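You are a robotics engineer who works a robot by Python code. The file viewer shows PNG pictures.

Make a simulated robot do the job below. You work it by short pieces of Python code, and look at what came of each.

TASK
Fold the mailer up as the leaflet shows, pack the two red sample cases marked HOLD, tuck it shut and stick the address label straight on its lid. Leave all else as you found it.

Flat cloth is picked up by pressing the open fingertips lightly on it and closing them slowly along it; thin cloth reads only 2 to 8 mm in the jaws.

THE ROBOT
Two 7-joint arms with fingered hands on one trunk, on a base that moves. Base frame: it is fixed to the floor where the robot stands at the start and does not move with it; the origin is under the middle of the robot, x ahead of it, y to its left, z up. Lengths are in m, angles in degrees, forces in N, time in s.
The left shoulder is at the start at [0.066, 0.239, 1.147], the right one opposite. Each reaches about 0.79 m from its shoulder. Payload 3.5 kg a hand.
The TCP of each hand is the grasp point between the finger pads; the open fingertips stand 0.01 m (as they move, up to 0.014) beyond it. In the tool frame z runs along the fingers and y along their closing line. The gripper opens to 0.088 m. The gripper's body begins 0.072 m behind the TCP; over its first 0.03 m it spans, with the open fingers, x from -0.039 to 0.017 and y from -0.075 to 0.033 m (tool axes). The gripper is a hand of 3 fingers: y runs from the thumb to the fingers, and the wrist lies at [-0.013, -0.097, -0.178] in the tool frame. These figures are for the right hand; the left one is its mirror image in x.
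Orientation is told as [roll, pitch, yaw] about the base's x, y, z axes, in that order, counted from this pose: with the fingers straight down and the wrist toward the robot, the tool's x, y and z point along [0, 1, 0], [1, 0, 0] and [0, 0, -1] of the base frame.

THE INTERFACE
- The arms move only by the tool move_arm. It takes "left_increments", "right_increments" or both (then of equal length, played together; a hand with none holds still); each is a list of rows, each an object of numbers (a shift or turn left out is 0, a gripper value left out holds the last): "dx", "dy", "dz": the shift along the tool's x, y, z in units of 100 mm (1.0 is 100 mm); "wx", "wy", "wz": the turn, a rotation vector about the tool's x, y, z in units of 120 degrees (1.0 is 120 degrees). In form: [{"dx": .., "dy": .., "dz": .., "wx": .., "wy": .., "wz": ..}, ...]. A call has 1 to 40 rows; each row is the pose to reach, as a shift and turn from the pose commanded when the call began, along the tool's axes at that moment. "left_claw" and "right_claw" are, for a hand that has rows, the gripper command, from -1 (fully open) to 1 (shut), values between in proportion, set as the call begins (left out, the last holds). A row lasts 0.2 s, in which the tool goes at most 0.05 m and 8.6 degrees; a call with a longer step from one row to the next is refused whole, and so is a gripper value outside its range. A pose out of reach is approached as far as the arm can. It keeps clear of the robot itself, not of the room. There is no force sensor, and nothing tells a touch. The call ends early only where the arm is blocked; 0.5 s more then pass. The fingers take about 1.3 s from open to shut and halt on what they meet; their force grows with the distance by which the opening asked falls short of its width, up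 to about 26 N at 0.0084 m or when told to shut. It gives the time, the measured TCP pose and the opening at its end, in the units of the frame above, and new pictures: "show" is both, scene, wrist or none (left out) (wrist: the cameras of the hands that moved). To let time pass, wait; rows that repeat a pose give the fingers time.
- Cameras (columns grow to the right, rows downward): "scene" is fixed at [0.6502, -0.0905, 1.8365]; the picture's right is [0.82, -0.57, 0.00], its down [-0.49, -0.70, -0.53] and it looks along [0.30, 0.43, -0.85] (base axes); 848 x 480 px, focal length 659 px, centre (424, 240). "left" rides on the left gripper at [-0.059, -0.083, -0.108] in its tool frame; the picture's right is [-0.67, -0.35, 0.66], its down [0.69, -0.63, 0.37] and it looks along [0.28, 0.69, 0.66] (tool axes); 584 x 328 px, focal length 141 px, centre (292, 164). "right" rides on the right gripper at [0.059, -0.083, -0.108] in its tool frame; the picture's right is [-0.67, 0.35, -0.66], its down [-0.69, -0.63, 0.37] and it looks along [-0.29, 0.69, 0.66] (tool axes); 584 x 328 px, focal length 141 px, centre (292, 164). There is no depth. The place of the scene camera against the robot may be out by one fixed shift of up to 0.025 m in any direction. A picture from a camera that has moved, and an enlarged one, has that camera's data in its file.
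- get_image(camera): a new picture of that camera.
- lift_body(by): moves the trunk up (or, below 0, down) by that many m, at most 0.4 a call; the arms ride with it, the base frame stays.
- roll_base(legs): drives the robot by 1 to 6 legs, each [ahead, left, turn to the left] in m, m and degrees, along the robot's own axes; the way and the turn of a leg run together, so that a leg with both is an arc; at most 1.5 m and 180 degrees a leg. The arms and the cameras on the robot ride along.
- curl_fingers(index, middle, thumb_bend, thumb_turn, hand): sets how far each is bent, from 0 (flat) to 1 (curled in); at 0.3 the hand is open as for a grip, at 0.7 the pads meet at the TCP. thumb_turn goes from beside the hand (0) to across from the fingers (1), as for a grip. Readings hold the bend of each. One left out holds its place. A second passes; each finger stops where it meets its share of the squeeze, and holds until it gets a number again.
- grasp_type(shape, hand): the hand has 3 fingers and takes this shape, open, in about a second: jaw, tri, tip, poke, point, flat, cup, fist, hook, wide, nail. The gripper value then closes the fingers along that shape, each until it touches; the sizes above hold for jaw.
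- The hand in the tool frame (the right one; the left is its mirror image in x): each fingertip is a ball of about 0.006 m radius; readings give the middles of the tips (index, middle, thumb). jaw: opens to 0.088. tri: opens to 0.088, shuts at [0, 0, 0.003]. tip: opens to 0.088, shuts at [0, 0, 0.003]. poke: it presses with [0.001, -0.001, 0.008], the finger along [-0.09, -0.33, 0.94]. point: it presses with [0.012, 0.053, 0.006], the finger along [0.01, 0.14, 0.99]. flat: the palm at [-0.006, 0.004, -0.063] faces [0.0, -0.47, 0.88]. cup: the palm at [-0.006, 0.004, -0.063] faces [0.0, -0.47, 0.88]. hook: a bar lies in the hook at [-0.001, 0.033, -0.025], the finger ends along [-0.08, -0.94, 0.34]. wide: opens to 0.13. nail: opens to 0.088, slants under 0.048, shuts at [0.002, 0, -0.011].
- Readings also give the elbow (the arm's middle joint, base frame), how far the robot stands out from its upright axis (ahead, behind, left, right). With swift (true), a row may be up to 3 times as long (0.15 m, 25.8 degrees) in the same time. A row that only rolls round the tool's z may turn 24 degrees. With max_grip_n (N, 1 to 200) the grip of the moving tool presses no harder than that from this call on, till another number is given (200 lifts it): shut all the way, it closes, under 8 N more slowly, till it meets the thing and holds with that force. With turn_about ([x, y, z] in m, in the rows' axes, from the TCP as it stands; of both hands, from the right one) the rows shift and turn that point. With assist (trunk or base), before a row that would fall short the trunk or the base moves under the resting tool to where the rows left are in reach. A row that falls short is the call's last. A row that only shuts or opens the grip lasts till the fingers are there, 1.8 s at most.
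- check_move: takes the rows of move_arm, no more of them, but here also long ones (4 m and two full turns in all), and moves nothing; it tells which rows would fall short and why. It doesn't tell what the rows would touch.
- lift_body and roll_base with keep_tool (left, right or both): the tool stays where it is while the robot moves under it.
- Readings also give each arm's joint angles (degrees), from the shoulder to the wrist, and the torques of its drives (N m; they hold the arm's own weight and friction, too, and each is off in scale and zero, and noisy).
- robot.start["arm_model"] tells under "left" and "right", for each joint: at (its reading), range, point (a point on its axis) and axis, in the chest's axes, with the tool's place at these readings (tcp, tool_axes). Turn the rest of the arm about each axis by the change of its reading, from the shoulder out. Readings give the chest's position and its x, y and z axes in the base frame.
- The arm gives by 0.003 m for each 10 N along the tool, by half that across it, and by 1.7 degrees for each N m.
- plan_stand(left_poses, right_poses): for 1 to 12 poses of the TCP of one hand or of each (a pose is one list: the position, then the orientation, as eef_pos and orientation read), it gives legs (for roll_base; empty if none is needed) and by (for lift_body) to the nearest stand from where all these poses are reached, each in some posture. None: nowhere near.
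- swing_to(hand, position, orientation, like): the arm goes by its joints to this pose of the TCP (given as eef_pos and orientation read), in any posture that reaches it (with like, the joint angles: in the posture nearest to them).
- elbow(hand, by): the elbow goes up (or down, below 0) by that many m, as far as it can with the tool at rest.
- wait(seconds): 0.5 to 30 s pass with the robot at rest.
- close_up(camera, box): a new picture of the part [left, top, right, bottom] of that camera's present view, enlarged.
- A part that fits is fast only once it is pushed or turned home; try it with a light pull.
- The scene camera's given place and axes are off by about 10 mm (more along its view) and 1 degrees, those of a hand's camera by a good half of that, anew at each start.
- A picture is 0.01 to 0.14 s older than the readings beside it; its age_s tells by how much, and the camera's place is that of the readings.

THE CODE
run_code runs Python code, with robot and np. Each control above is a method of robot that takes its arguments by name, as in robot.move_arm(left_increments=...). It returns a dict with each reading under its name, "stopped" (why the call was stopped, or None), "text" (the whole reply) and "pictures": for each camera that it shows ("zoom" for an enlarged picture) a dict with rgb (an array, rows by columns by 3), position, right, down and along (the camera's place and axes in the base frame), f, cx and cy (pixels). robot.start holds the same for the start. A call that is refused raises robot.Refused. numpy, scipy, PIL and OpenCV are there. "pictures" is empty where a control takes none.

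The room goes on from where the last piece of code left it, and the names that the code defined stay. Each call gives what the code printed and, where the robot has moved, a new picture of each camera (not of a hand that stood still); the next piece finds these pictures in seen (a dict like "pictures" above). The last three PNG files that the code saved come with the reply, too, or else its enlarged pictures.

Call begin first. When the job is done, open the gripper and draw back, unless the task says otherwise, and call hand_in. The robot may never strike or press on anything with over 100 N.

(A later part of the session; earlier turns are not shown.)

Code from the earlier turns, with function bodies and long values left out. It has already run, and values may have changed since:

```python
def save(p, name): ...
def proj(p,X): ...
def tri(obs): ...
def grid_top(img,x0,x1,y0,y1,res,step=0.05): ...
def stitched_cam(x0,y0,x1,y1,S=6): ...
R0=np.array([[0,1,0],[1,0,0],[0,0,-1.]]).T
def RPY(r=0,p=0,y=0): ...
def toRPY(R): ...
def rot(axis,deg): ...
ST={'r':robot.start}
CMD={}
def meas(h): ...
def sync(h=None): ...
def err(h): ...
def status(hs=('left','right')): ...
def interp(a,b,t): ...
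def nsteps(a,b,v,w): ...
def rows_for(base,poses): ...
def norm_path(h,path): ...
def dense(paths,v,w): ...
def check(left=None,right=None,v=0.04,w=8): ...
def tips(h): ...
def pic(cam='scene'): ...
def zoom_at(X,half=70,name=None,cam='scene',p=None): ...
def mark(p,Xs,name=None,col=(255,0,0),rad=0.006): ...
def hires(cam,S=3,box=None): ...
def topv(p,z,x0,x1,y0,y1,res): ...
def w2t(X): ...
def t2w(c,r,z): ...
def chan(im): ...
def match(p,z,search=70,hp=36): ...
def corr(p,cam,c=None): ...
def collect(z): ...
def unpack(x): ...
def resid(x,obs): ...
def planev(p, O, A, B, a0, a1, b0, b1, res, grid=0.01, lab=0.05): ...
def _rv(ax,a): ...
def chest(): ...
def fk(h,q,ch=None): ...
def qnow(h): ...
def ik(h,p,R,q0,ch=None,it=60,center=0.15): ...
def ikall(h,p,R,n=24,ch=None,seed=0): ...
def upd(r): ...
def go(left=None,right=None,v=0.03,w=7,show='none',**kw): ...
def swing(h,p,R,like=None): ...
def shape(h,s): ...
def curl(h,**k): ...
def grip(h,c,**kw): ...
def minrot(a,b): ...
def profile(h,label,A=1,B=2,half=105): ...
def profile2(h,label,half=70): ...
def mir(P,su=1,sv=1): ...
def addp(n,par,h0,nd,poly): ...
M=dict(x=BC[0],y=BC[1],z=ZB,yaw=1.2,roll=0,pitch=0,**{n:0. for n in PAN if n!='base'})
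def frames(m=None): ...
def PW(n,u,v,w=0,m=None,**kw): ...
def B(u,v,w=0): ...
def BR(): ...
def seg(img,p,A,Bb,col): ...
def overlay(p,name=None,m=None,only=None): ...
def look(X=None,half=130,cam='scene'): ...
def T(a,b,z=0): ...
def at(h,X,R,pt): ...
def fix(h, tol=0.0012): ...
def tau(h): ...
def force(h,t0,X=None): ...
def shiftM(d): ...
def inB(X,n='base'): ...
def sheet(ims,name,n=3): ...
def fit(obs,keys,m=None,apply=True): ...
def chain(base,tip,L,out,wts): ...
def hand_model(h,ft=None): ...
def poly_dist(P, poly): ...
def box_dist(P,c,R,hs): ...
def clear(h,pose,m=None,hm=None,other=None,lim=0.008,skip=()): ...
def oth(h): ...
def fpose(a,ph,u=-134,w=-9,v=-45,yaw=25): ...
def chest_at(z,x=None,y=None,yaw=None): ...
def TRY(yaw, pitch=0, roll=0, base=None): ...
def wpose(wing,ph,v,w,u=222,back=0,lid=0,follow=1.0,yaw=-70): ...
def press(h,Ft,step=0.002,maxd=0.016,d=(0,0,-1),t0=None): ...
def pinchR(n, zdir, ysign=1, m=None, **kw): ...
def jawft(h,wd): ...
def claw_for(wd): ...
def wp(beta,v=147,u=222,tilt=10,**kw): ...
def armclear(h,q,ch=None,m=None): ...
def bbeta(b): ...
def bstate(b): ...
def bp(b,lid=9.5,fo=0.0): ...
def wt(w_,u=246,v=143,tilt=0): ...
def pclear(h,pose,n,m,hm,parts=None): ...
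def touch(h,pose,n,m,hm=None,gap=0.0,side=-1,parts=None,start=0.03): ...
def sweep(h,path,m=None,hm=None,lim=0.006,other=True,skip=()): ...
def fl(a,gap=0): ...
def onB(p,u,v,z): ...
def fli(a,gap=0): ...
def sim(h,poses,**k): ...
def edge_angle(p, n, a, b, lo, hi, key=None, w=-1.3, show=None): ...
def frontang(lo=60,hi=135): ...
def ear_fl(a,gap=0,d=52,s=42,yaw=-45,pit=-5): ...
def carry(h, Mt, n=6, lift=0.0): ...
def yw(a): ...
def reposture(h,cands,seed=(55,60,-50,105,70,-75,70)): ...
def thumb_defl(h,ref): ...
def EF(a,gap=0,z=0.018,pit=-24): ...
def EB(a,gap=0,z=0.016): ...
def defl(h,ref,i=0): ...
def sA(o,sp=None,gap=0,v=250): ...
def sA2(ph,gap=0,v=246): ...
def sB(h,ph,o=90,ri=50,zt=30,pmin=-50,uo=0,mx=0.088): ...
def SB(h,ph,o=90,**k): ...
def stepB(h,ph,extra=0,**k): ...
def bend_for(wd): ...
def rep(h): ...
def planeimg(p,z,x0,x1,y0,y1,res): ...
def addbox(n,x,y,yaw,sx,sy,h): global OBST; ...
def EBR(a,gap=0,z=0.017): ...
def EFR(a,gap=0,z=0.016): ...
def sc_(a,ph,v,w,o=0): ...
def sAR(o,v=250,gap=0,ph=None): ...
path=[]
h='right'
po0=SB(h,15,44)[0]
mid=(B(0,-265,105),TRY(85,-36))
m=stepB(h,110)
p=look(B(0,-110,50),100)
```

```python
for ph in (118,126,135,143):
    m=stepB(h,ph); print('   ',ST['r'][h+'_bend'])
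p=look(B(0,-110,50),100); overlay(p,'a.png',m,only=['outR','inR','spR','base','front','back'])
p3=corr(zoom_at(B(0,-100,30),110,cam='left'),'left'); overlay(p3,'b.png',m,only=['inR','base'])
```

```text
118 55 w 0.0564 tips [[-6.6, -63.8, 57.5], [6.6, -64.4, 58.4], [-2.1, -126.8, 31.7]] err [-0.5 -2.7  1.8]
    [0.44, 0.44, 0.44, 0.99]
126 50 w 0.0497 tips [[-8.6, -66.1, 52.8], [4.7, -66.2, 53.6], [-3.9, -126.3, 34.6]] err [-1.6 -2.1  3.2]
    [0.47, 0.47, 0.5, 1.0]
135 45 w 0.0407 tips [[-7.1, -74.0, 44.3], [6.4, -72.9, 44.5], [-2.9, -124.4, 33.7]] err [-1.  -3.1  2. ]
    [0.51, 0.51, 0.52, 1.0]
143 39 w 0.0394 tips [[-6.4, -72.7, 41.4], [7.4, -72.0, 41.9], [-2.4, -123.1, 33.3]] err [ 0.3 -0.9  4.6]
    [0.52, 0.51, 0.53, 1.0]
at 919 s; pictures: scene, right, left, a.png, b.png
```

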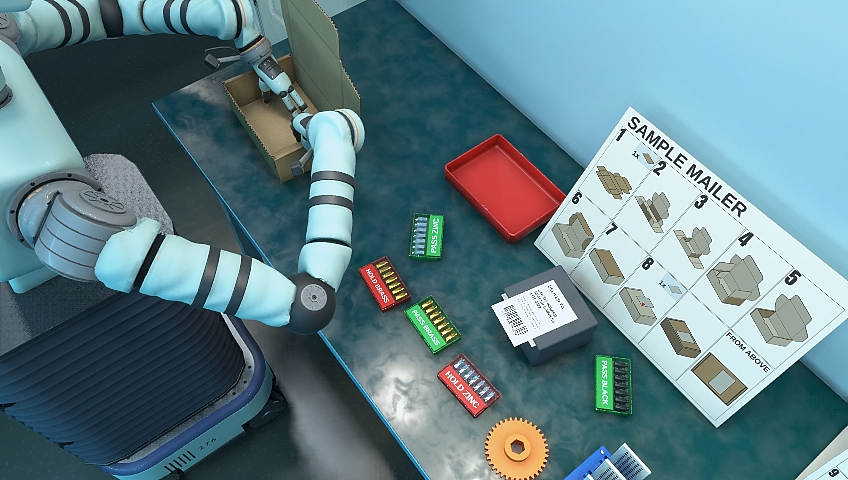

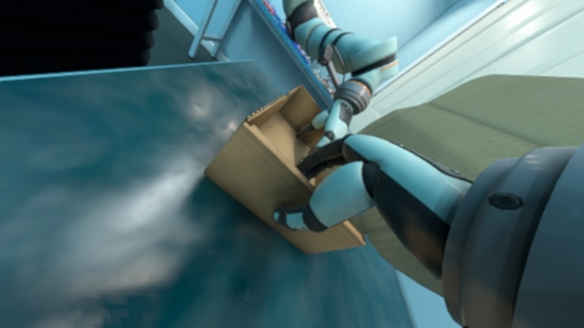

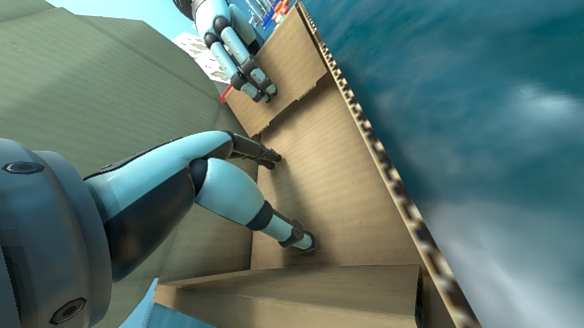

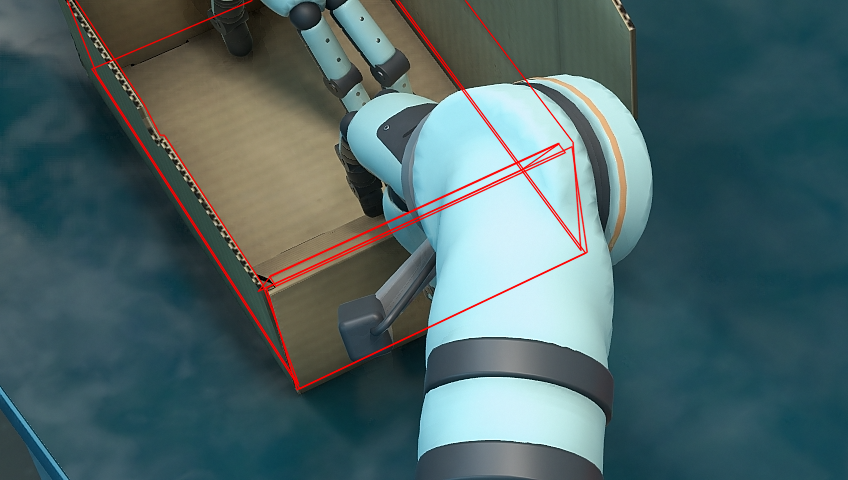

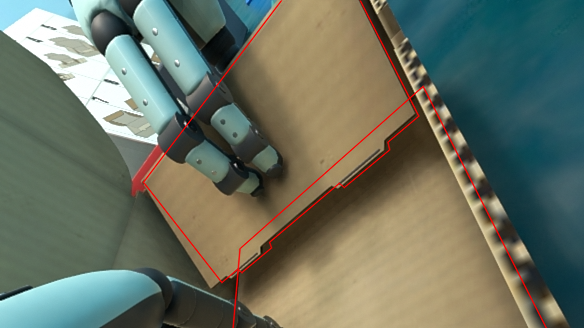

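```python
print(inB(CMD[h][0]))
for v_,w_,pt in ((-101,35,-9),(-104,33,-6),(-106,32,-4)):
    curl(h,index=0.7,middle=0.7,thumb_bend=0.7); rep(h)
    go(right=(B(-2,v_,w_),TRY(90,pt)),v=0.003,w=2); rep(h)
p3=corr(zoom_at(B(0,-100,30),110,cam='left'),'left'); save(p3,'b.png')
```

```text
[ -2.  -99.   35.7]
[0.56, 0.56, 0.72, 1.0] 0.0148 [[-9.1, -83.2, 36.6], [4.5, -82.9, 35.8], [-3.8, -111.1, 31.7]] [-2.5 -3.9  1.5]
[0.55, 0.55, 0.72, 1.0] 0.0152 [[-8.3, -82.3, 35.9], [6.3, -82.2, 35.3], [-2.5, -111.9, 31.6]] [-1.2 -2.6  1.9]
[0.58, 0.58, 0.32, 1.0] 0.0151 [[-8.3, -83.0, 37.5], [7.5, -83.4, 34.6], [-0.8, -112.6, 31.6]] [0.1 1.1 4.2]
[0.58, 0.57, 0.33, 1.0] 0.0149 [[-8.8, -82.8, 35.8], [7.2, -83.2, 34.5], [-1.6, -112.0, 33.5]] [-0.5  3.8  6.3]
[0.6, 0.6, 0.66, 1.0] 0.0166 [[-10.0, -84.7, 35.2], [5.5, -84.3, 34.2], [-2.8, -115.4, 33.1]] [-2.   5.1  5.4]
[0.59, 0.59, 0.66, 1.0] 0.0175 [[-7.7, -86.3, 33.0], [8.4, -85.8, 34.0], [-0.7, -117.8, 33.9]] [0.1 4.7 6.7]
at 927 s; pictures: scene, right, left, b.png
```

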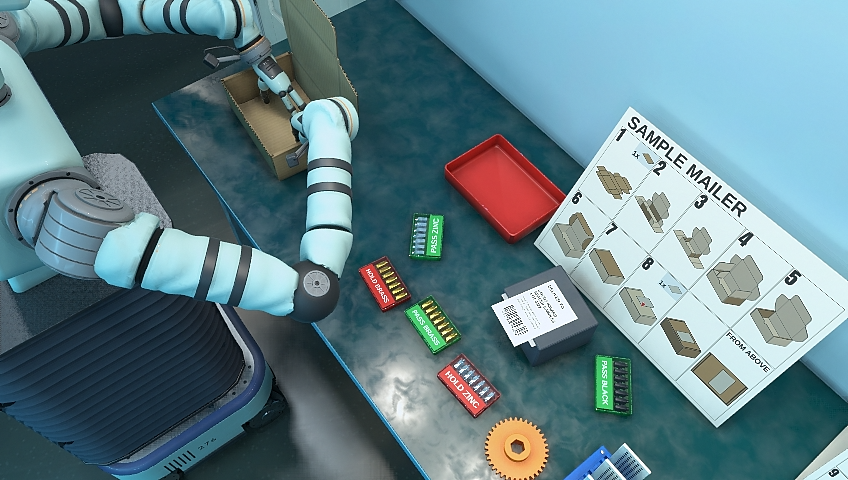

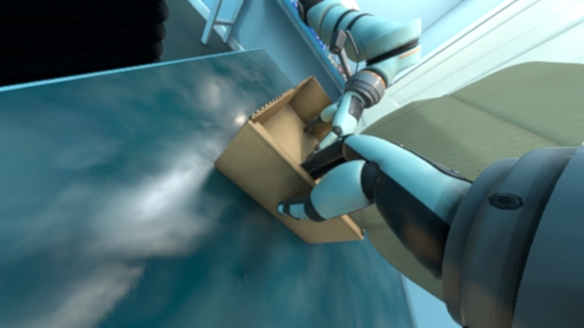

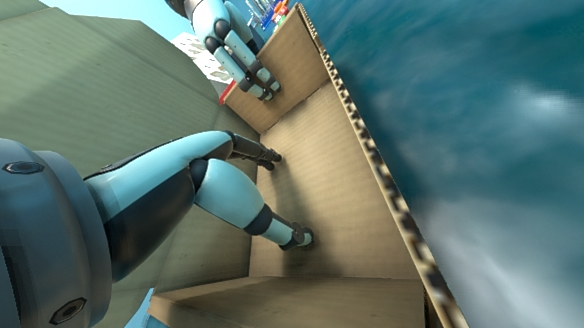

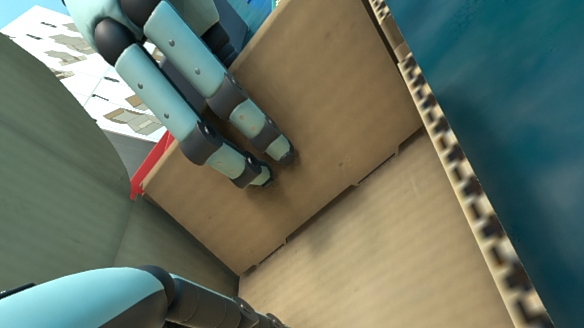

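```python
go(right=(B(-2,-103,38),TRY(90,-4)),v=0.003,w=2); rep(h)
curl(h,index=0.7,middle=0.7,thumb_bend=0.7); rep(h)
go(right=(None,None),right_claw=1.0,max_grip_n=200); rep(h)
p3=corr(zoom_at(B(0,-100,30),110,cam='left'),'left'); save(p3,'b.png')
```

```text
[0.61, 0.62, 0.64, 1.0] 0.0159 [[-7.8, -89.2, 35.9], [7.7, -87.5, 36.3], [-2.6, -119.0, 36.8]] [-0.6  1.6  2.6]
[0.6, 0.6, 0.7, 1.0] 0.0128 [[-8.1, -89.3, 38.4], [7.9, -88.4, 37.5], [-1.8, -116.3, 36.1]] [-1.  -0.6  4.1]
[0.64, 0.64, 0.7, 1.0] 0.0002 [[-7.8, -93.8, 38.2], [5.1, -92.8, 38.3], [-0.8, -115.4, 37.1]] [-0.3 -1.   3.7]
at 933 s; pictures: scene, right, left, b.png
```

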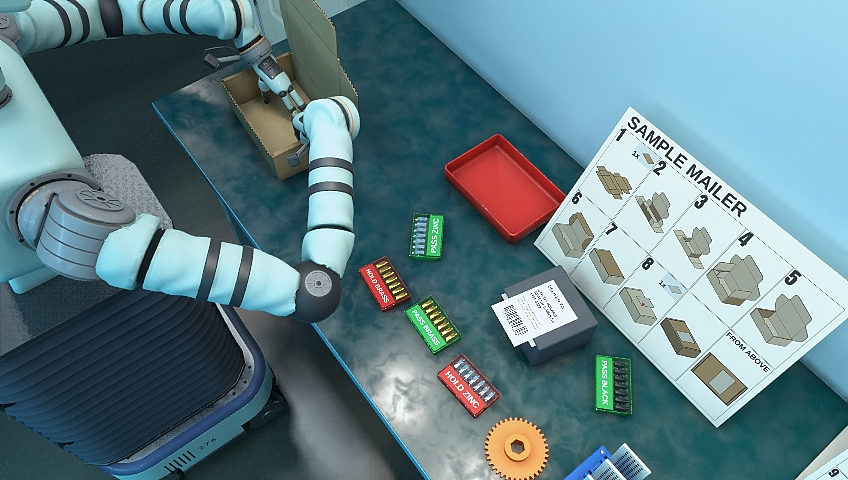

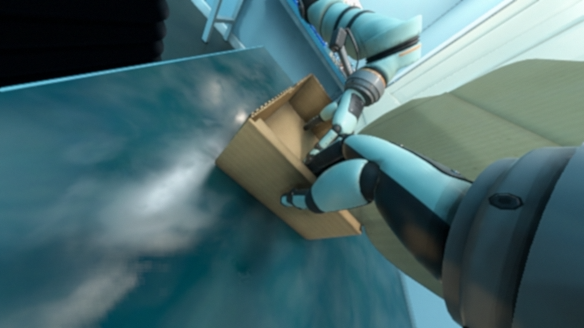

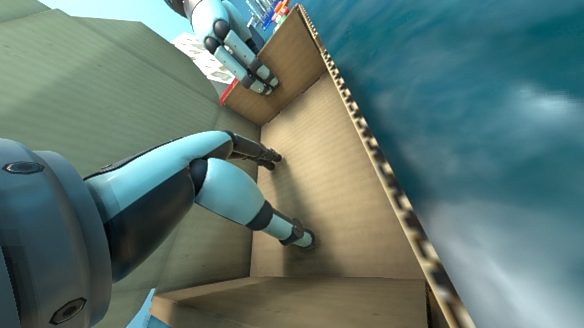

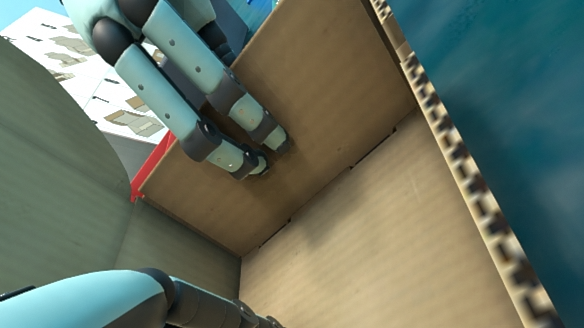

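```python
grip(h,claw_for(0.04)); rep(h)
go(right=(B(-2,-105,125),TRY(90,-4)),v=0.015)
go(right=(B(-10,-200,170),TRY(80,-20)),v=0.03)
p3=corr(zoom_at(B(0,-100,20),70,cam='left'),'left'); save(p3,'b.png')
p1=look(B(20,0,50),130); save(p1,'a.png')
```

```text
[0.52, 0.52, 0.51, 1.0] 0.0399 [[-6.3, -79.1, 37.9], [6.8, -78.8, 37.8], [-2.1, -131.8, 36.0]] [ 0.1 -2.   1.2]
at 939 s; pictures: scene, right, left, b.png, a.png
```

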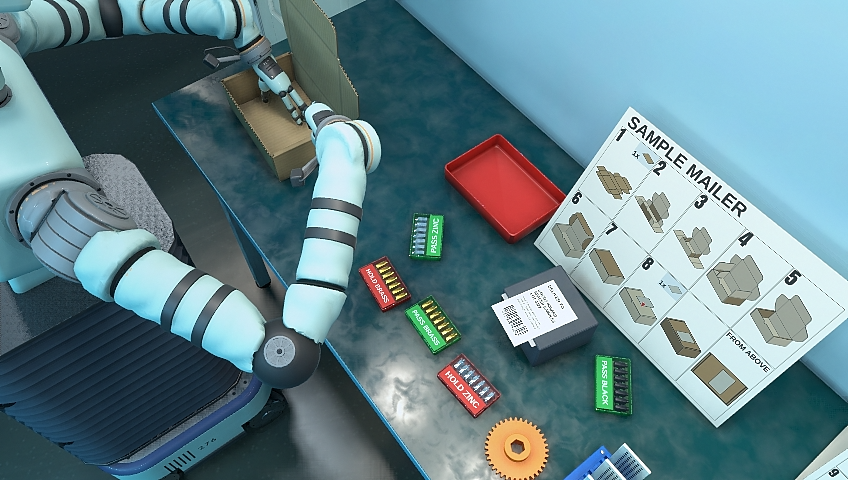

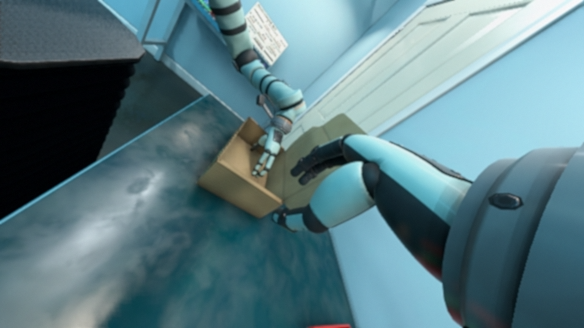

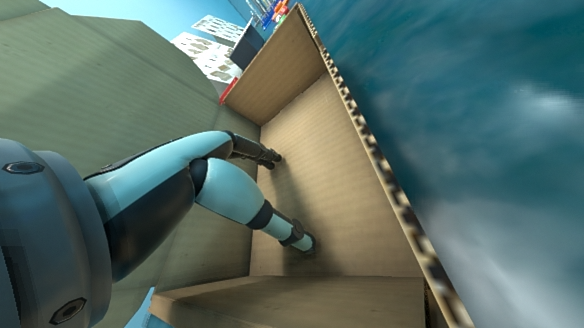

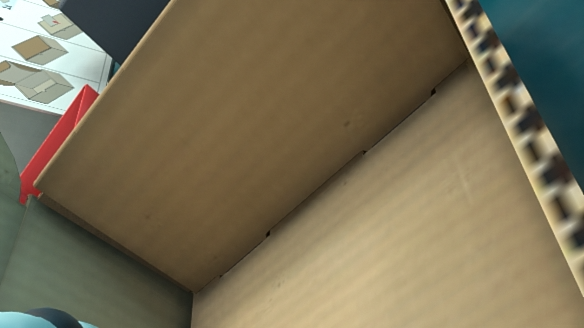

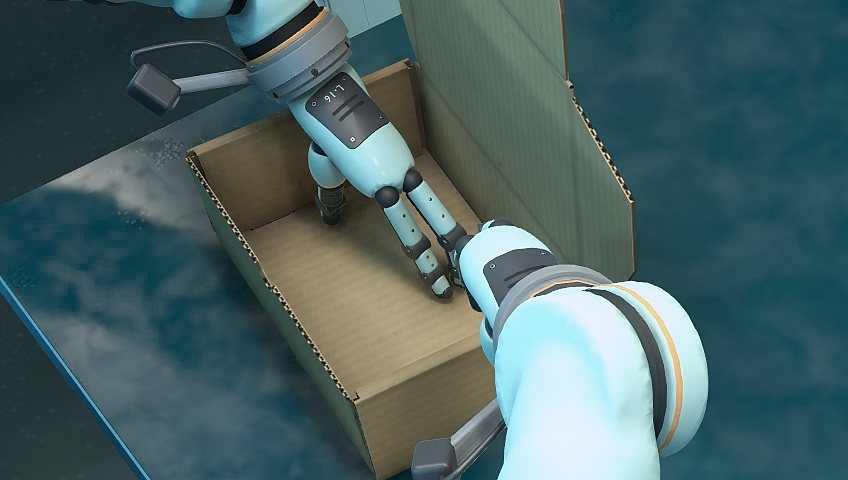

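```python
M.update(outR=90,spR=90,inR=90,feR=90,beR=90,feL=90,y=M['y']+0.007)
go(left=(B(10,37,25),TRY(-70)),v=0.008)
pl=[(B(-5,40,110),TRY(-70)),(B(-60,170,170),TRY(-50,-10))]
print(sweep('left',pl)); sim('left',pl)
go(left=pl,v=0.025)
cB=np.array([0.911,0.385]); RB=RPY(0,0,-5.9)
pr=[(np.array([0.92,0.47,0.99]),RPY(0,-10,40)),(np.array([*cB,0.90]),RB)]
print(sweep('right',pr)); sim('right',pr); print(check(right=pr))
```

```text
{}
left worst margin 15 at pose 1 [ 41.  79. -14. 129. 110. -69.  21.] end [ 41.  79. -14. 129. 110. -69.  21.]
{}
right worst margin 17 at pose 1 [-13.  94.  23. 127.  87. -61.  55.] end [-13.  98.  18. 126.  80. -64.  71.]
every row is in reach
right fingertips at the last pose, as now bent (base frame): [[0.935, 0.386, 0.901], [0.934, 0.372, 0.901], [0.882, 0.387, 0.902]]
at 944 s; pictures: scene, left
```

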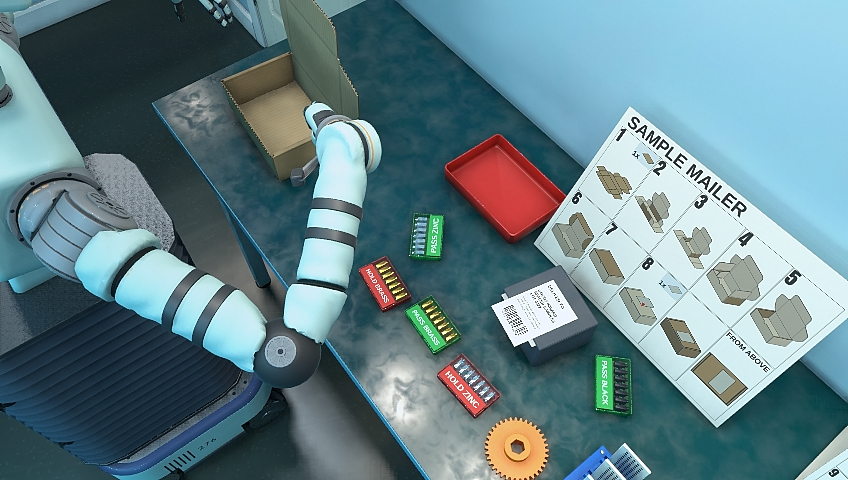

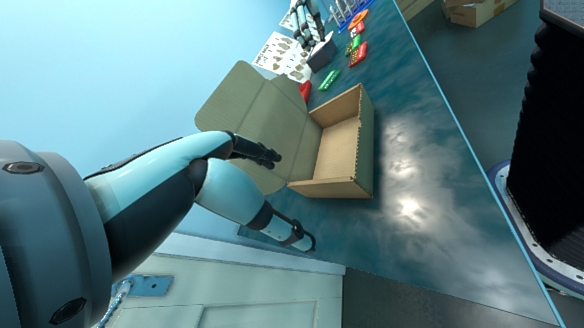

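```python
pcs=look(np.array([0.92,0.27,0.81]),130); 
go(right=pr,v=0.03,w=6,right_claw=claw_for(0.076)); fix('right')
status(['right']); print(ST['r']['right_fingertips'])
prc=hires('right',3); prc=corr(prc,'right')
a=planeimg(prc,0.815,0.85,0.97,0.315,0.455,0.00025); b=planeimg(pcs,0.815,0.85,0.97,0.315,0.455,0.00025)
sheet([a,b],'a.png',2)
p1=look(B(20,0,70),130); overlay(p1,'b.png',only=['base','front','back','spL','spR','lid','wingR']); save(p1,'c.png')
```

```text
right pos [0.9128 0.3836 0.8987] ori [-0.5, 0.3, -5.7] w 0.0761 err mm [ 1.8 -1.4 -1.3] deg [-0.5  0.3  0.2] 
   q [-13.5, 96.7, 19.2, 126.6, 81.1, -65.1, 70.3] elbow [0.5655, 0.2422, 1.1268]
[[0.005, 0.0444, 0.0044], [-0.0094, 0.0439, 0.0043], [0.0, -0.0449, 0.0009]]
at 948 s; pictures: scene, right, a.png, b.png, c.png
```

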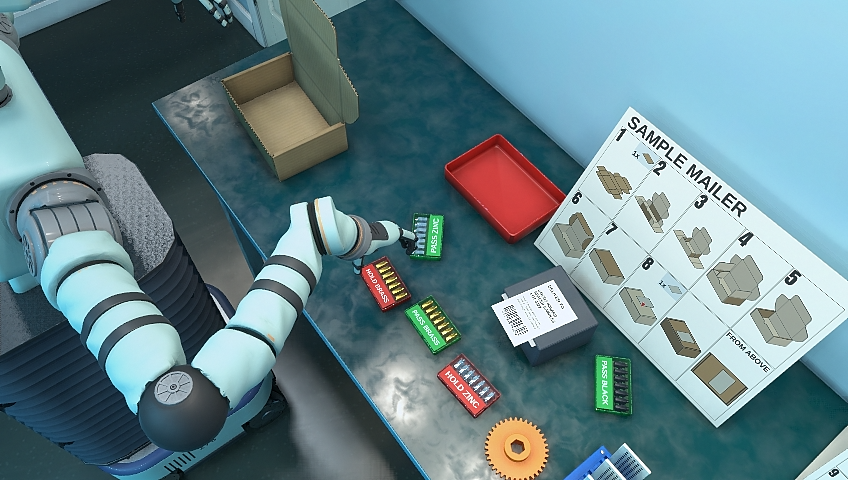

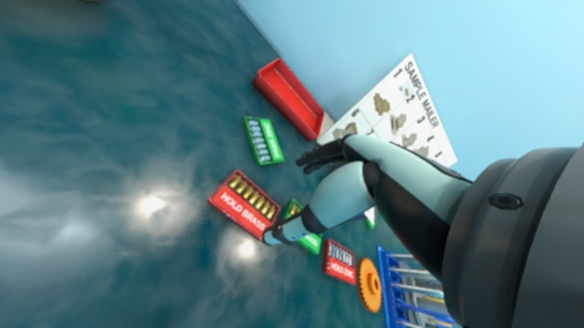

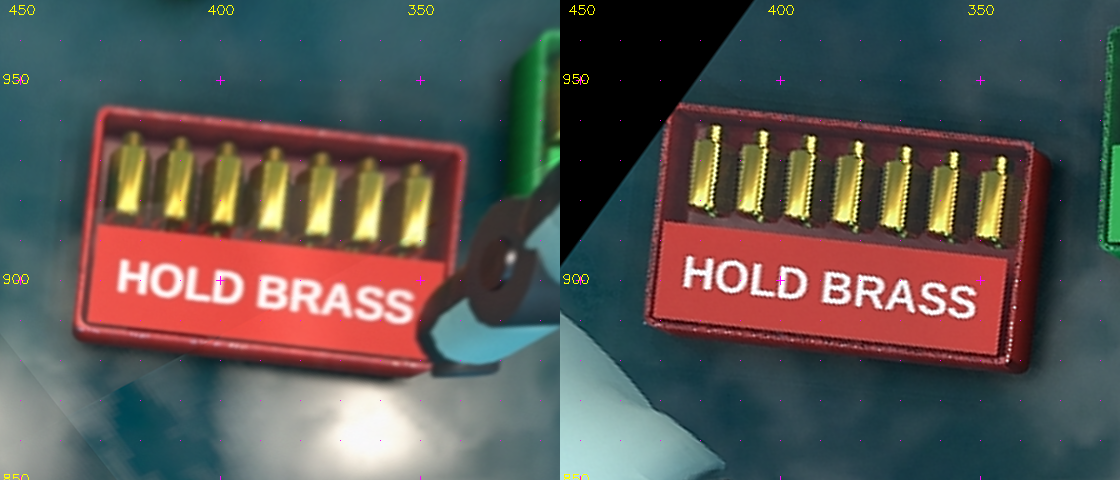

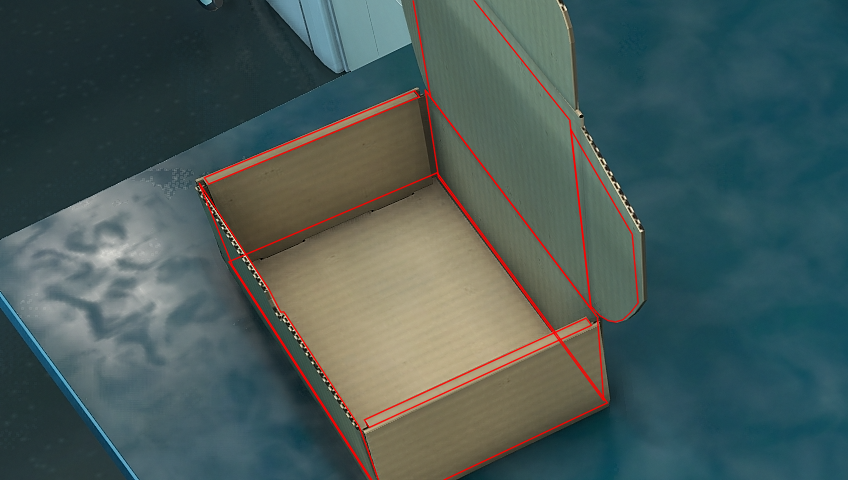

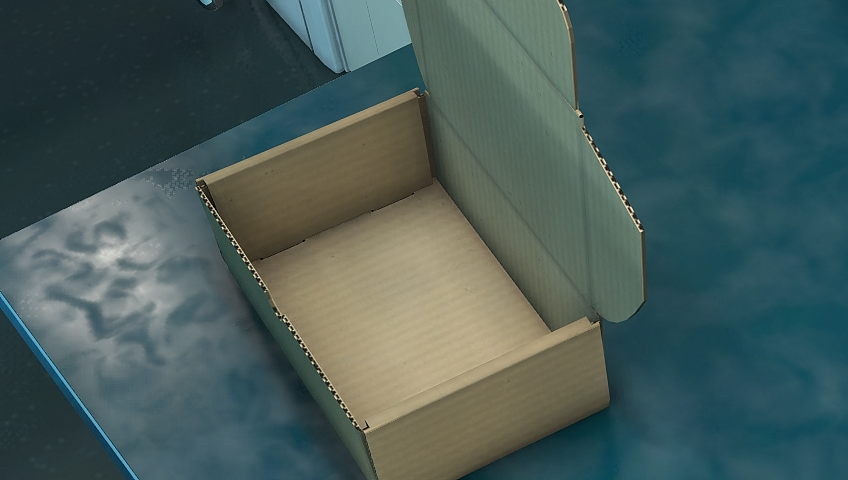

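```python
grip('right',claw_for(0.070)); print(ST['r']['right_fingertips'])
cB=np.array([0.9115,0.385]); RB=RPY(0,0,-6)@rot([1,0,0],0)
for pt in (-2.5,2.5):
    R=rot([0,0,1],-6)@rot([0,1,0],pt)@R0; print(pt,np.round(np.array(ST['r']['right_fingertips'])@R.T*1000,1).tolist())
RB=rot([0,0,1],-6)@rot([0,1,0],-2.5)@R0
go(right=(np.array([*cB,0.84]),RB),v=0.015); fix('right',0.0008)
go(right=(np.array([*cB,0.8165]),RB),v=0.005)
print(tips('right'),err('right'))
p=look(np.array([*cB,0.815]),70,'right'); save(p,'a.png')
```

```text
[[0.0046, 0.0404, 0.0031], [-0.0086, 0.0398, 0.0029], [0.0005, -0.0415, 0.0027]]
-2.5 [[40.8, 0.3, -1.3], [38.8, -12.7, -1.2], [-41.1, 4.8, -4.5]]
2.5 [[40.5, 0.4, -4.9], [38.5, -12.7, -4.6], [-41.3, 4.8, -0.9]]
[[0.9524 0.3852 0.8147]
 [0.9516 0.3711 0.8145]
 [0.8687 0.3885 0.8113]] (array([-0.8,  0. , -0.5]), array([ 0.408 ,  0.057 , -0.1829]))
at 952 s; pictures: scene, right, a.png
```

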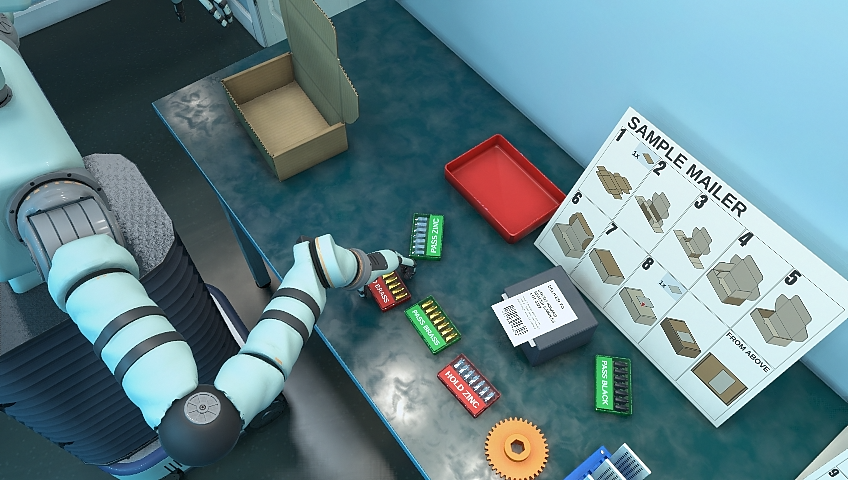

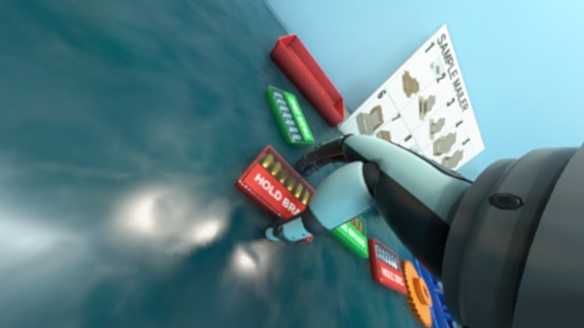

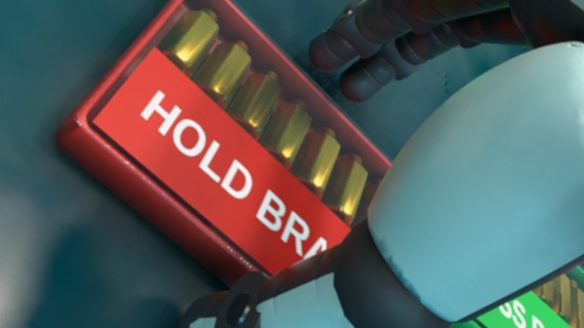

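```python
RB=RPY(0,0,-6)
go(right=(np.array([*cB,0.8128])+[0,0.001,0],RB),v=0.003,w=2); print(tips('right'),err('right'))
grip('right',1.0,max_grip_n=16); print(tips('right'),ST['r']['right_grip_width'])
go(right=(np.array([*cB,0.84]),RB),v=0.005); print(tips('right'),ST['r']['right_grip_width'])
p=look(np.array([*cB,0.835]),70,'right'); save(p,'a.png')
p=look(np.array([*cB,0.835]),60); save(p,'b.png')
```

```text
[[0.9533 0.3859 0.8101]
 [0.9525 0.3718 0.8098]
 [0.8696 0.3895 0.8098]] (array([ 0.2, -0.2,  0.1]), array([ 0.5641, -0.363 , -0.3984]))
[[0.9434 0.388  0.8093]
 [0.9416 0.3734 0.8099]
 [0.8802 0.3905 0.8103]] 0.0493
[[0.9427 0.3868 0.8387]
 [0.942  0.3724 0.8385]
 [0.8806 0.3895 0.8389]] 0.0481
at 956 s; pictures: scene, right, a.png, b.png
```

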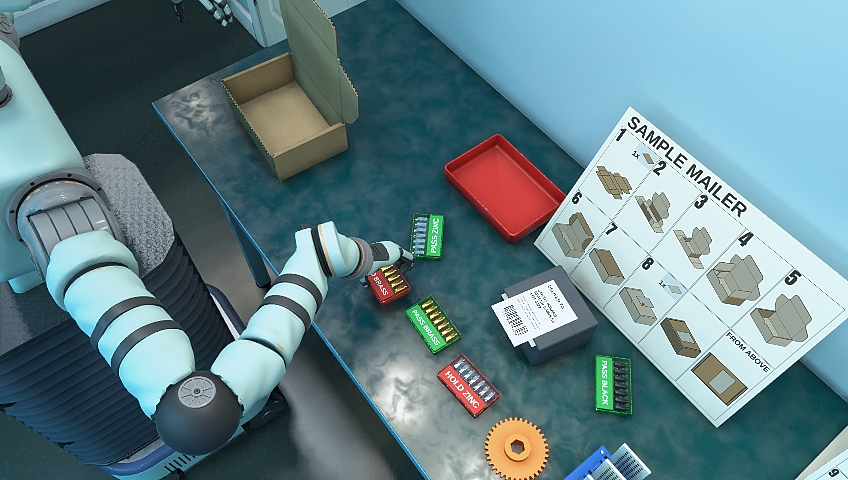

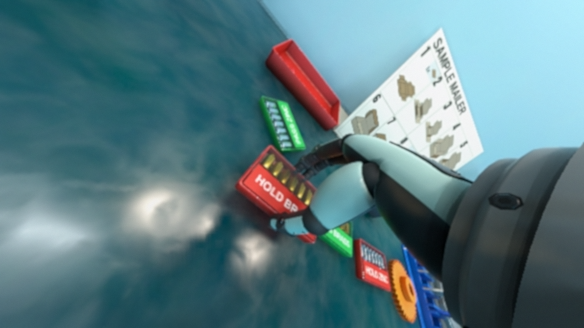

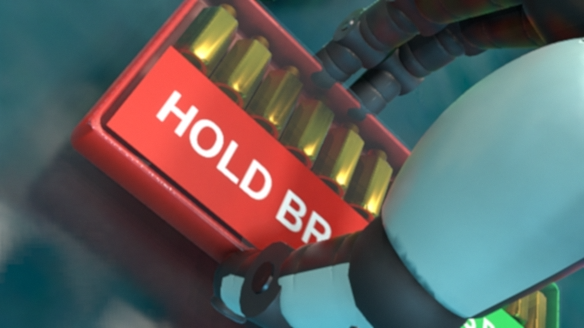

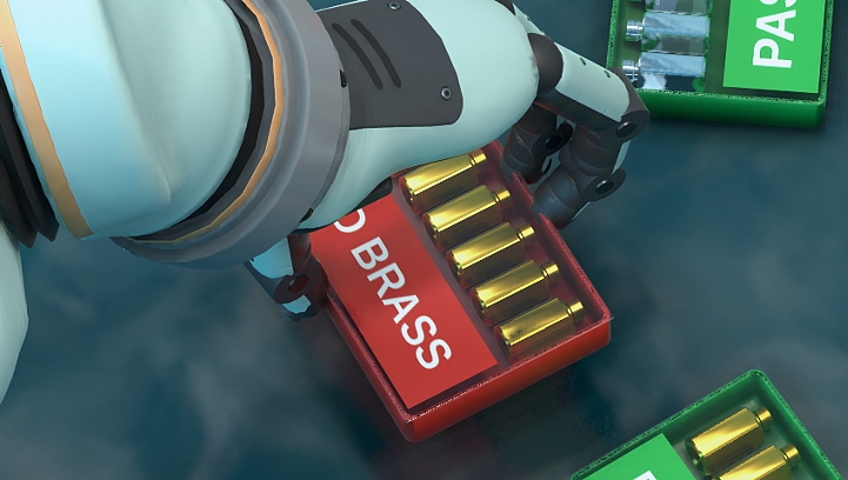

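```python
obs=[(p1,'front',(-147.5,112.7,-1.3),(198,186)),(p1,'front',(-147.5,-112.7,-1.3),(362,430)),(p1,'base',(-39.5,108.5),(284,250)),(p1,'base',(39.5,108.5),(392,203)),(p1,'outR',(75.5,-116,-2.6),(609,404)),(p1,'outR',(75.5,-189.5,-2.6),(601,320)),(p1,'outR',(-75.5,-189.5,-2.6),(365,432)),(p1,'outL',(-75.5,189.5,-2.6),(197,180)),(p1,'outL',(75.5,189.5,-2.6),(417,89)),(p1,'wingR',(263,-169,-1.3),(642,232)),(p1,'lid',(292,-105,-1.3),(580,112))]
fit(obs,['x','y','yaw','front','lid','wingR'],m=dict(M,back=88))
M['back']=88
pth=[(np.array([*cB,0.95]),RB),(np.array([0.92,0.60,0.95]),RPY(0,0,50)),(B(-6,43,135),TRY(90)),(B(-6,43,35),TRY(90))]
print(sweep('right',pth,lim=0.015)); sim('right',pth); print(check(right=pth))
```

```text
{'x': 0.958, 'y': 0.8042, 'yaw': -3.1, 'front': 88.8, 'lid': -2.0, 'wingR': 0.7} res mm [-0.2 -0.  -0.4 -1.2 -1.1 -0.1  0.5 -1.   1.7  0.2 -0.5  1.8  0.8  0.5 -1.   0.  -0.2 -1.4 -0.3 -0.8  0.7  1.9]
{'middle>inL': (8.9, 3), 'middle>spL': (9.6, 3)}
right worst margin -270 at pose 3 [-66. 147.  74.  97. 126. -28. -19.] end [-66. 147.  74.  97. 126. -28. -19.]
every row is in reach
right fingertips at the last pose, as now bent (base frame): [[0.953, 0.878, 0.842], [0.967, 0.878, 0.842], [0.954, 0.816, 0.842]]
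at 956 s; pictures: scene
```

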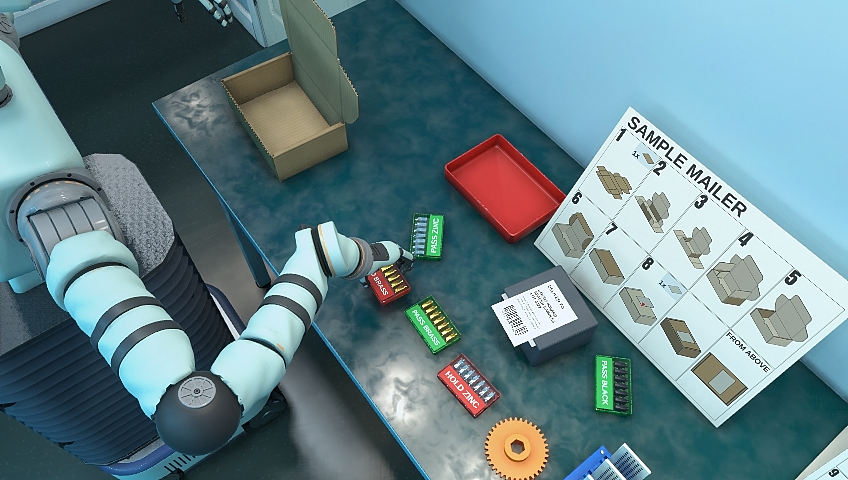

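```python
print([ (j['range']) for j in robot.start['arm_model']['right']['joints']] if 'joints' in robot.start['arm_model']['right'] else robot.start['arm_model']['right'].keys())
for yw,ym in ((90,50),(90,30),(75,40)):
    pth=[(np.array([*cB,0.93]),RB),(np.array([0.93,0.55,0.93]),RPY(0,0,ym)),(B(-6,-60,125),TRY(yw)),(B(-6,38,115),TRY(yw)),(B(-6,38,35),TRY(yw))]
    mg,Q=sim('right',pth); print(np.round(Q))
```

```text
dict_keys(['at', 'range', 'point', 'axis', 'slides', 'tcp', 'tool_axes'])
right worst margin -265 at pose 4 [-66. 147.  74.  97. 127. -28. -20.] end [-66. 147.  74.  97. 127. -28. -20.]
[[-17.  98.  27. 126.  87. -68.  69.]
 [-39. 131.  41. 118. 129. -28.  -9.]
 [-66. 147.  80.  97. 144. -47. -29.]
 [-66. 147.  83.  96. 132. -42. -14.]
 [-66. 147.  74.  97. 127. -28. -20.]]
right worst margin -265 at pose 4 [-66. 147.  74.  97. 127. -28. -20.] end [-66. 147.  74.  97. 127. -28. -20.]
[[-17.  98.  27. 126.  87. -68.  69.]
 [-28. 136.  30. 125.  90. -24.  48.]
 [-66. 147.  80.  97. 144. -47. -29.]
 [-66. 147.  83.  96. 132. -42. -14.]
 [-66. 147.  74.  97. 127. -28. -20.]]
right worst margin -257 at pose 4 [-66. 147.  74. 102.  94. -26.  24.] end [-66. 147.  74. 102.  94. -26.  24.]
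[[-17.  98.  27. 126.  87. -68.  69.]
 [-31. 134.  33. 122. 111. -23.  17.]
 [-64. 147.  78. 103. 125. -38.  -3.]
 [-66. 147.  84. 101. 110. -39.  17.]
 [-66. 147.  74. 102.  94. -26.  24.]]
at 956 s; pictures: none, as the robot has not moved
```

```python
go(right=(np.array([*cB,0.93]),RB),v=0.015,w=4)
go(right=(np.array([0.93,0.42,0.93]),RPY(0,0,35)),v=0.015,w=4); status(['right'])
upd(robot.elbow(hand='right',by=-0.08)); status(['right'])
pth=[(np.array([0.94,0.58,0.93]),RPY(0,0,70)),(B(-6,-60,125),TRY(90)),(B(-6,38,115),TRY(90)),(B(-6,38,35),TRY(90))]
mg,Q=sim('right',pth); print(np.round(Q)); print(check(right=pth)); print(sweep('right',pth,lim=0.015))
```

```text
right pos [0.931  0.4185 0.9314] ori [0.4, -0.8, 34.7] w 0.0476 err mm [ 1.  -1.5  1.4] deg [ 0.8 -0.4 -0.3] 
   q [4.2, 99.2, 5.9, 115.2, 117.9, -54.9, 5.1] elbow [0.5859, 0.2392, 1.1346]
right pos [0.9305 0.4188 0.9318] ori [0.3, -0.2, 34.7] w 0.047 err mm [ 0.5 -1.2  1.8] deg [ 0.4  0.  -0.3] 
   q [10.7, 84.3, 10.9, 116.0, 113.5, -75.2, 14.9] elbow [0.5963, 0.2412, 1.0572]
right worst margin 26 at pose 0 [ 29.  82.  -6. 118. 117. -78.  10.] end [ 70.  26. -50.  92.  97. -82.   4.]
[[ 50.  68. -23. 116. 120. -87.   6.]
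 [ 71.  44. -41. 105. 115. -91.   8.]
 [ 79.  29. -48.  94. 107. -88.  12.]
 [ 70.  26. -50.  92.  97. -82.   4.]]
every row is in reach
right fingertips at the last pose, as now bent (base frame): [[0.953, 0.874, 0.842], [0.967, 0.873, 0.842], [0.955, 0.811, 0.842]]
{'middle>inL': (14.3, 3)}
at 961 s; pictures: scene, right
```

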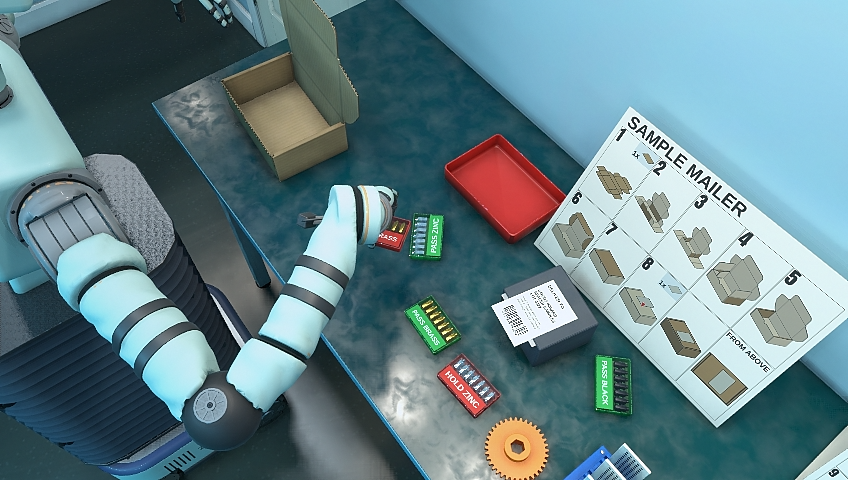

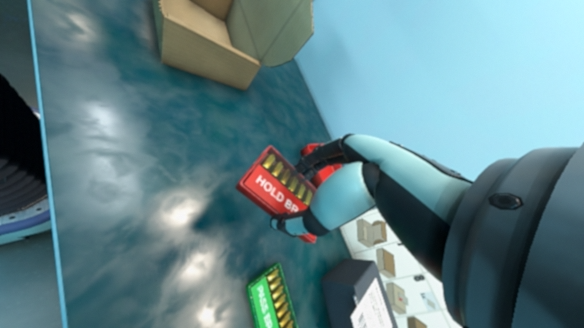

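```python
go(right=pth[:3],v=0.02,w=5); status(['right'])
go(right=pth[3],v=0.012); fix('right')
p=look(B(0,30,20),100,'right'); save(p,'a.png')
p=look(B(0,30,20),60,'left'); save(p,'b.png')
```

```text
right pos [0.9556 0.8443 0.9235] ori [-0.3, -0.4, 86.8] w 0.0474 err mm [1.6 1.8 2.8] deg [ 0.4 -0.3 -0.1] 
   q [76.9, 28.2, -45.0, 94.6, 105.5, -90.6, 12.4] elbow [0.8499, 0.5014, 1.0039]
at 970 s; pictures: scene, right, a.png, b.png
```

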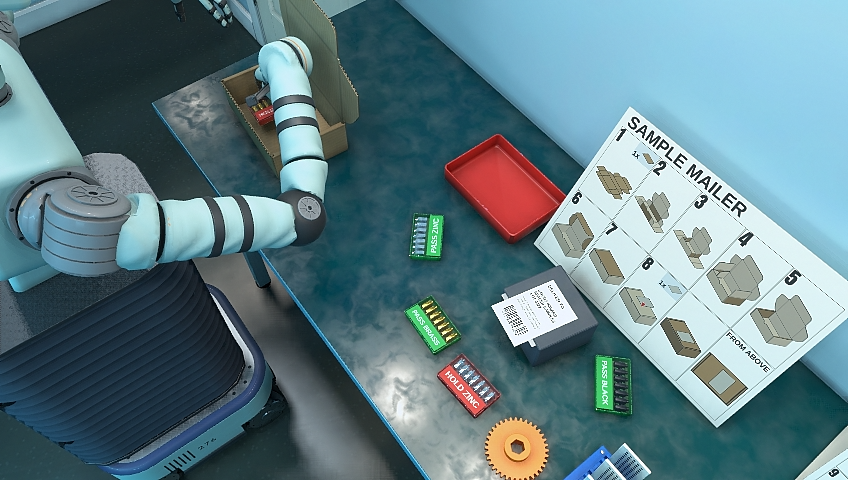

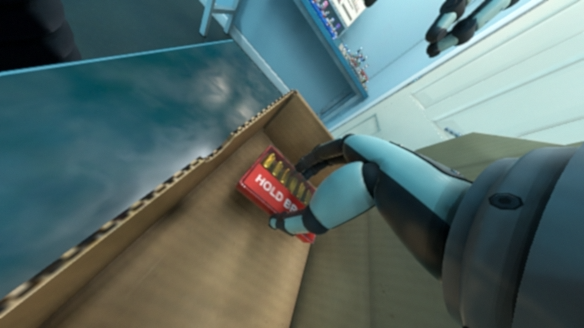

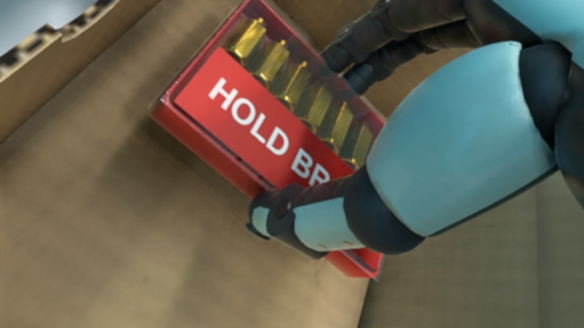

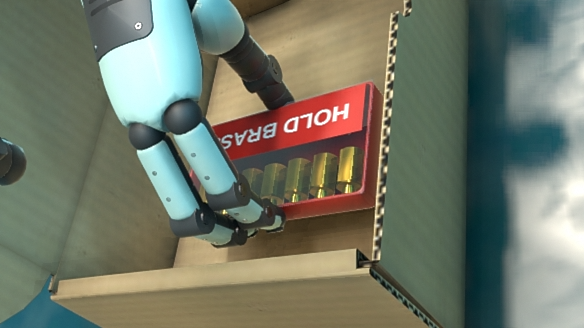

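```python
go(right=(B(0,38,16),TRY(90)),v=0.006); fix('right',0.0008)
go(right=(B(0,38,9.5),TRY(90)),v=0.002); rep('right')
grip('right',claw_for(0.066)); rep('right')
go(right=(B(-4,36,115),TRY(90)),v=0.012)
cZ=np.array([0.916,0.154]); RZ=RPY(0,0,3.5)
pth=[(B(-6,-60,125),TRY(90)),(np.array([0.94,0.58,0.93]),RPY(0,0,70)),(np.array([0.93,0.35,0.93]),RPY(0,0,25)),(np.array([*cZ,0.90]),RZ),(np.array([*cZ,0.813]),RZ)]
mg,Q=sim('right',pth); print(np.round(Q)); print(check(right=pth)); print(sweep('right',pth[:-1],lim=0.015))
p=look(B(0,30,20),60,'left'); save(p,'b.png')
```

```text
[0.48, 0.47, 0.48, 0.99] 0.0494 [[-4.5, 70.3, 7.7], [9.8, 69.9, 7.0], [1.1, 7.3, 7.2]] [0.6 1.3 1. ]
[0.4, 0.4, 0.39, 0.98] 0.0665 [[-4.6, 76.6, 5.5], [9.6, 76.0, 5.3], [0.2, -2.6, 7.2]] [ 0.4 -0.5 -0.2]
right worst margin 28 at pose 2 [ 36.  82. -14. 116. 119. -76.   5.] end [  1.  70.  19.  76. 103. -69.  -8.]
[[ 70.  43. -40. 105. 115. -93.   8.]
 [ 51.  70. -25. 115. 120. -85.   4.]
 [ -6.  91.  20. 108. 115. -65.   9.]
 [ -4.  80.  26.  79. 113. -74.  -1.]
 [  1.  70.  19.  76. 103. -69.  -8.]]
every row is in reach
right fingertips at the last pose, as now bent (base frame): [[0.955, 0.161, 0.81], [0.956, 0.147, 0.81], [0.876, 0.152, 0.81]]
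{}
at 976 s; pictures: scene, right, b.png
```

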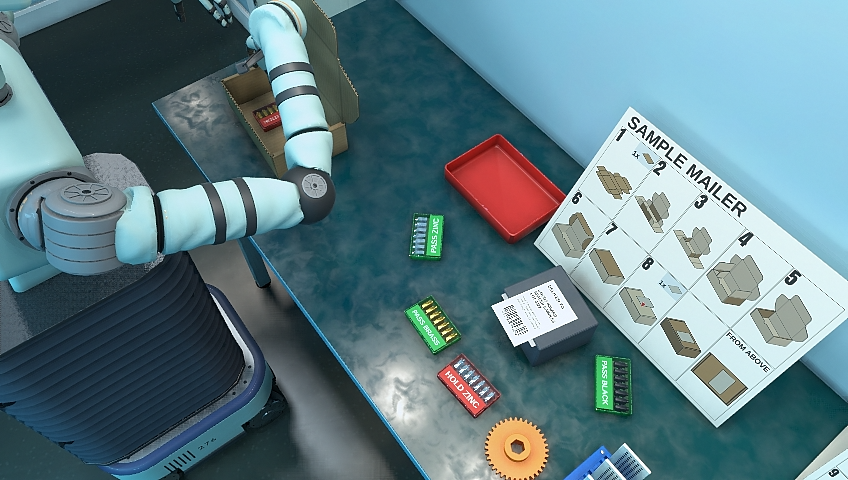

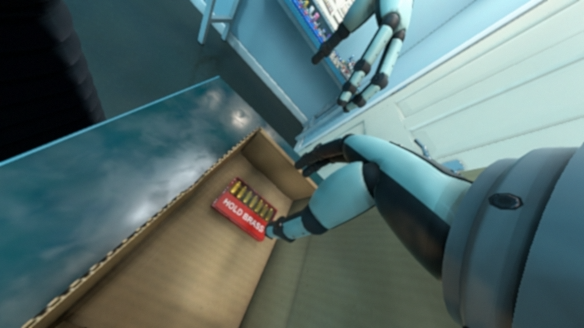

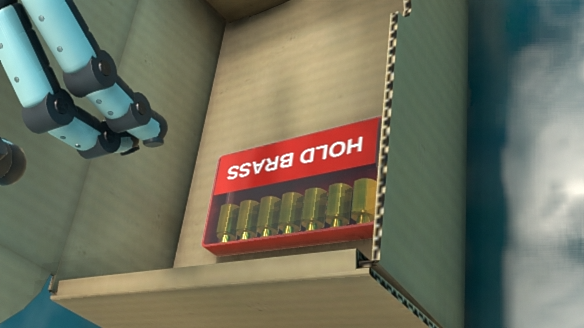

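```python
pds=look(np.array([1.07,0.165,0.86]),75)
go(right=pth[:2],v=0.03,w=6); status(['right'])
go(right=pth[2],v=0.03,w=6); status(['right'])
pd1=corr(zoom_at(np.array([1.07,0.165,0.87]),50,cam='right'),'right')
go(right=pth[3],v=0.03,w=6,right_claw=claw_for(0.070)); fix('right'); status(['right'])
prc=corr(hires('right',3),'right')
a=planeimg(prc,0.815,0.855,0.975,0.085,0.225,0.00025); b=planeimg(pcs,0.815,0.855,0.975,0.085,0.225,0.00025)
sheet([a,b],'a.png',2); save(pds,'b.png'); save(pd1,'c.png')
```

```text
right pos [0.9405 0.5779 0.9327] ori [-0.2, 0.0, 70.2] w 0.0667 err mm [ 0.5 -2.1  2.7] deg [-0.1 -0.2  0.2] 
   q [49.0, 67.9, -21.4, 115.7, 120.6, -88.9, 6.1] elbow [0.7167, 0.2966, 1.0214]
right pos [0.928  0.3463 0.9288] ori [0.0, -0.1, 25.0] w 0.0667 err mm [-2.  -3.7 -1.2] deg [ 0.  -0.1  0. ] 
   q [-1.6, 83.8, 21.9, 108.9, 113.1, -74.2, 11.9] elbow [0.5651, 0.2401, 1.0593]
right pos [0.9153 0.1539 0.9003] ori [0.1, 0.1, 3.4] w 0.0711 err mm [-0.7 -0.1  0.3] deg [ 0.1  0.1 -0.1] 
   q [-3.1, 78.6, 27.3, 79.1, 111.6, -76.8, -0.1] elbow [0.5539, 0.2419, 1.0391]
at 983 s; pictures: scene, right, a.png, b.png, c.png
```

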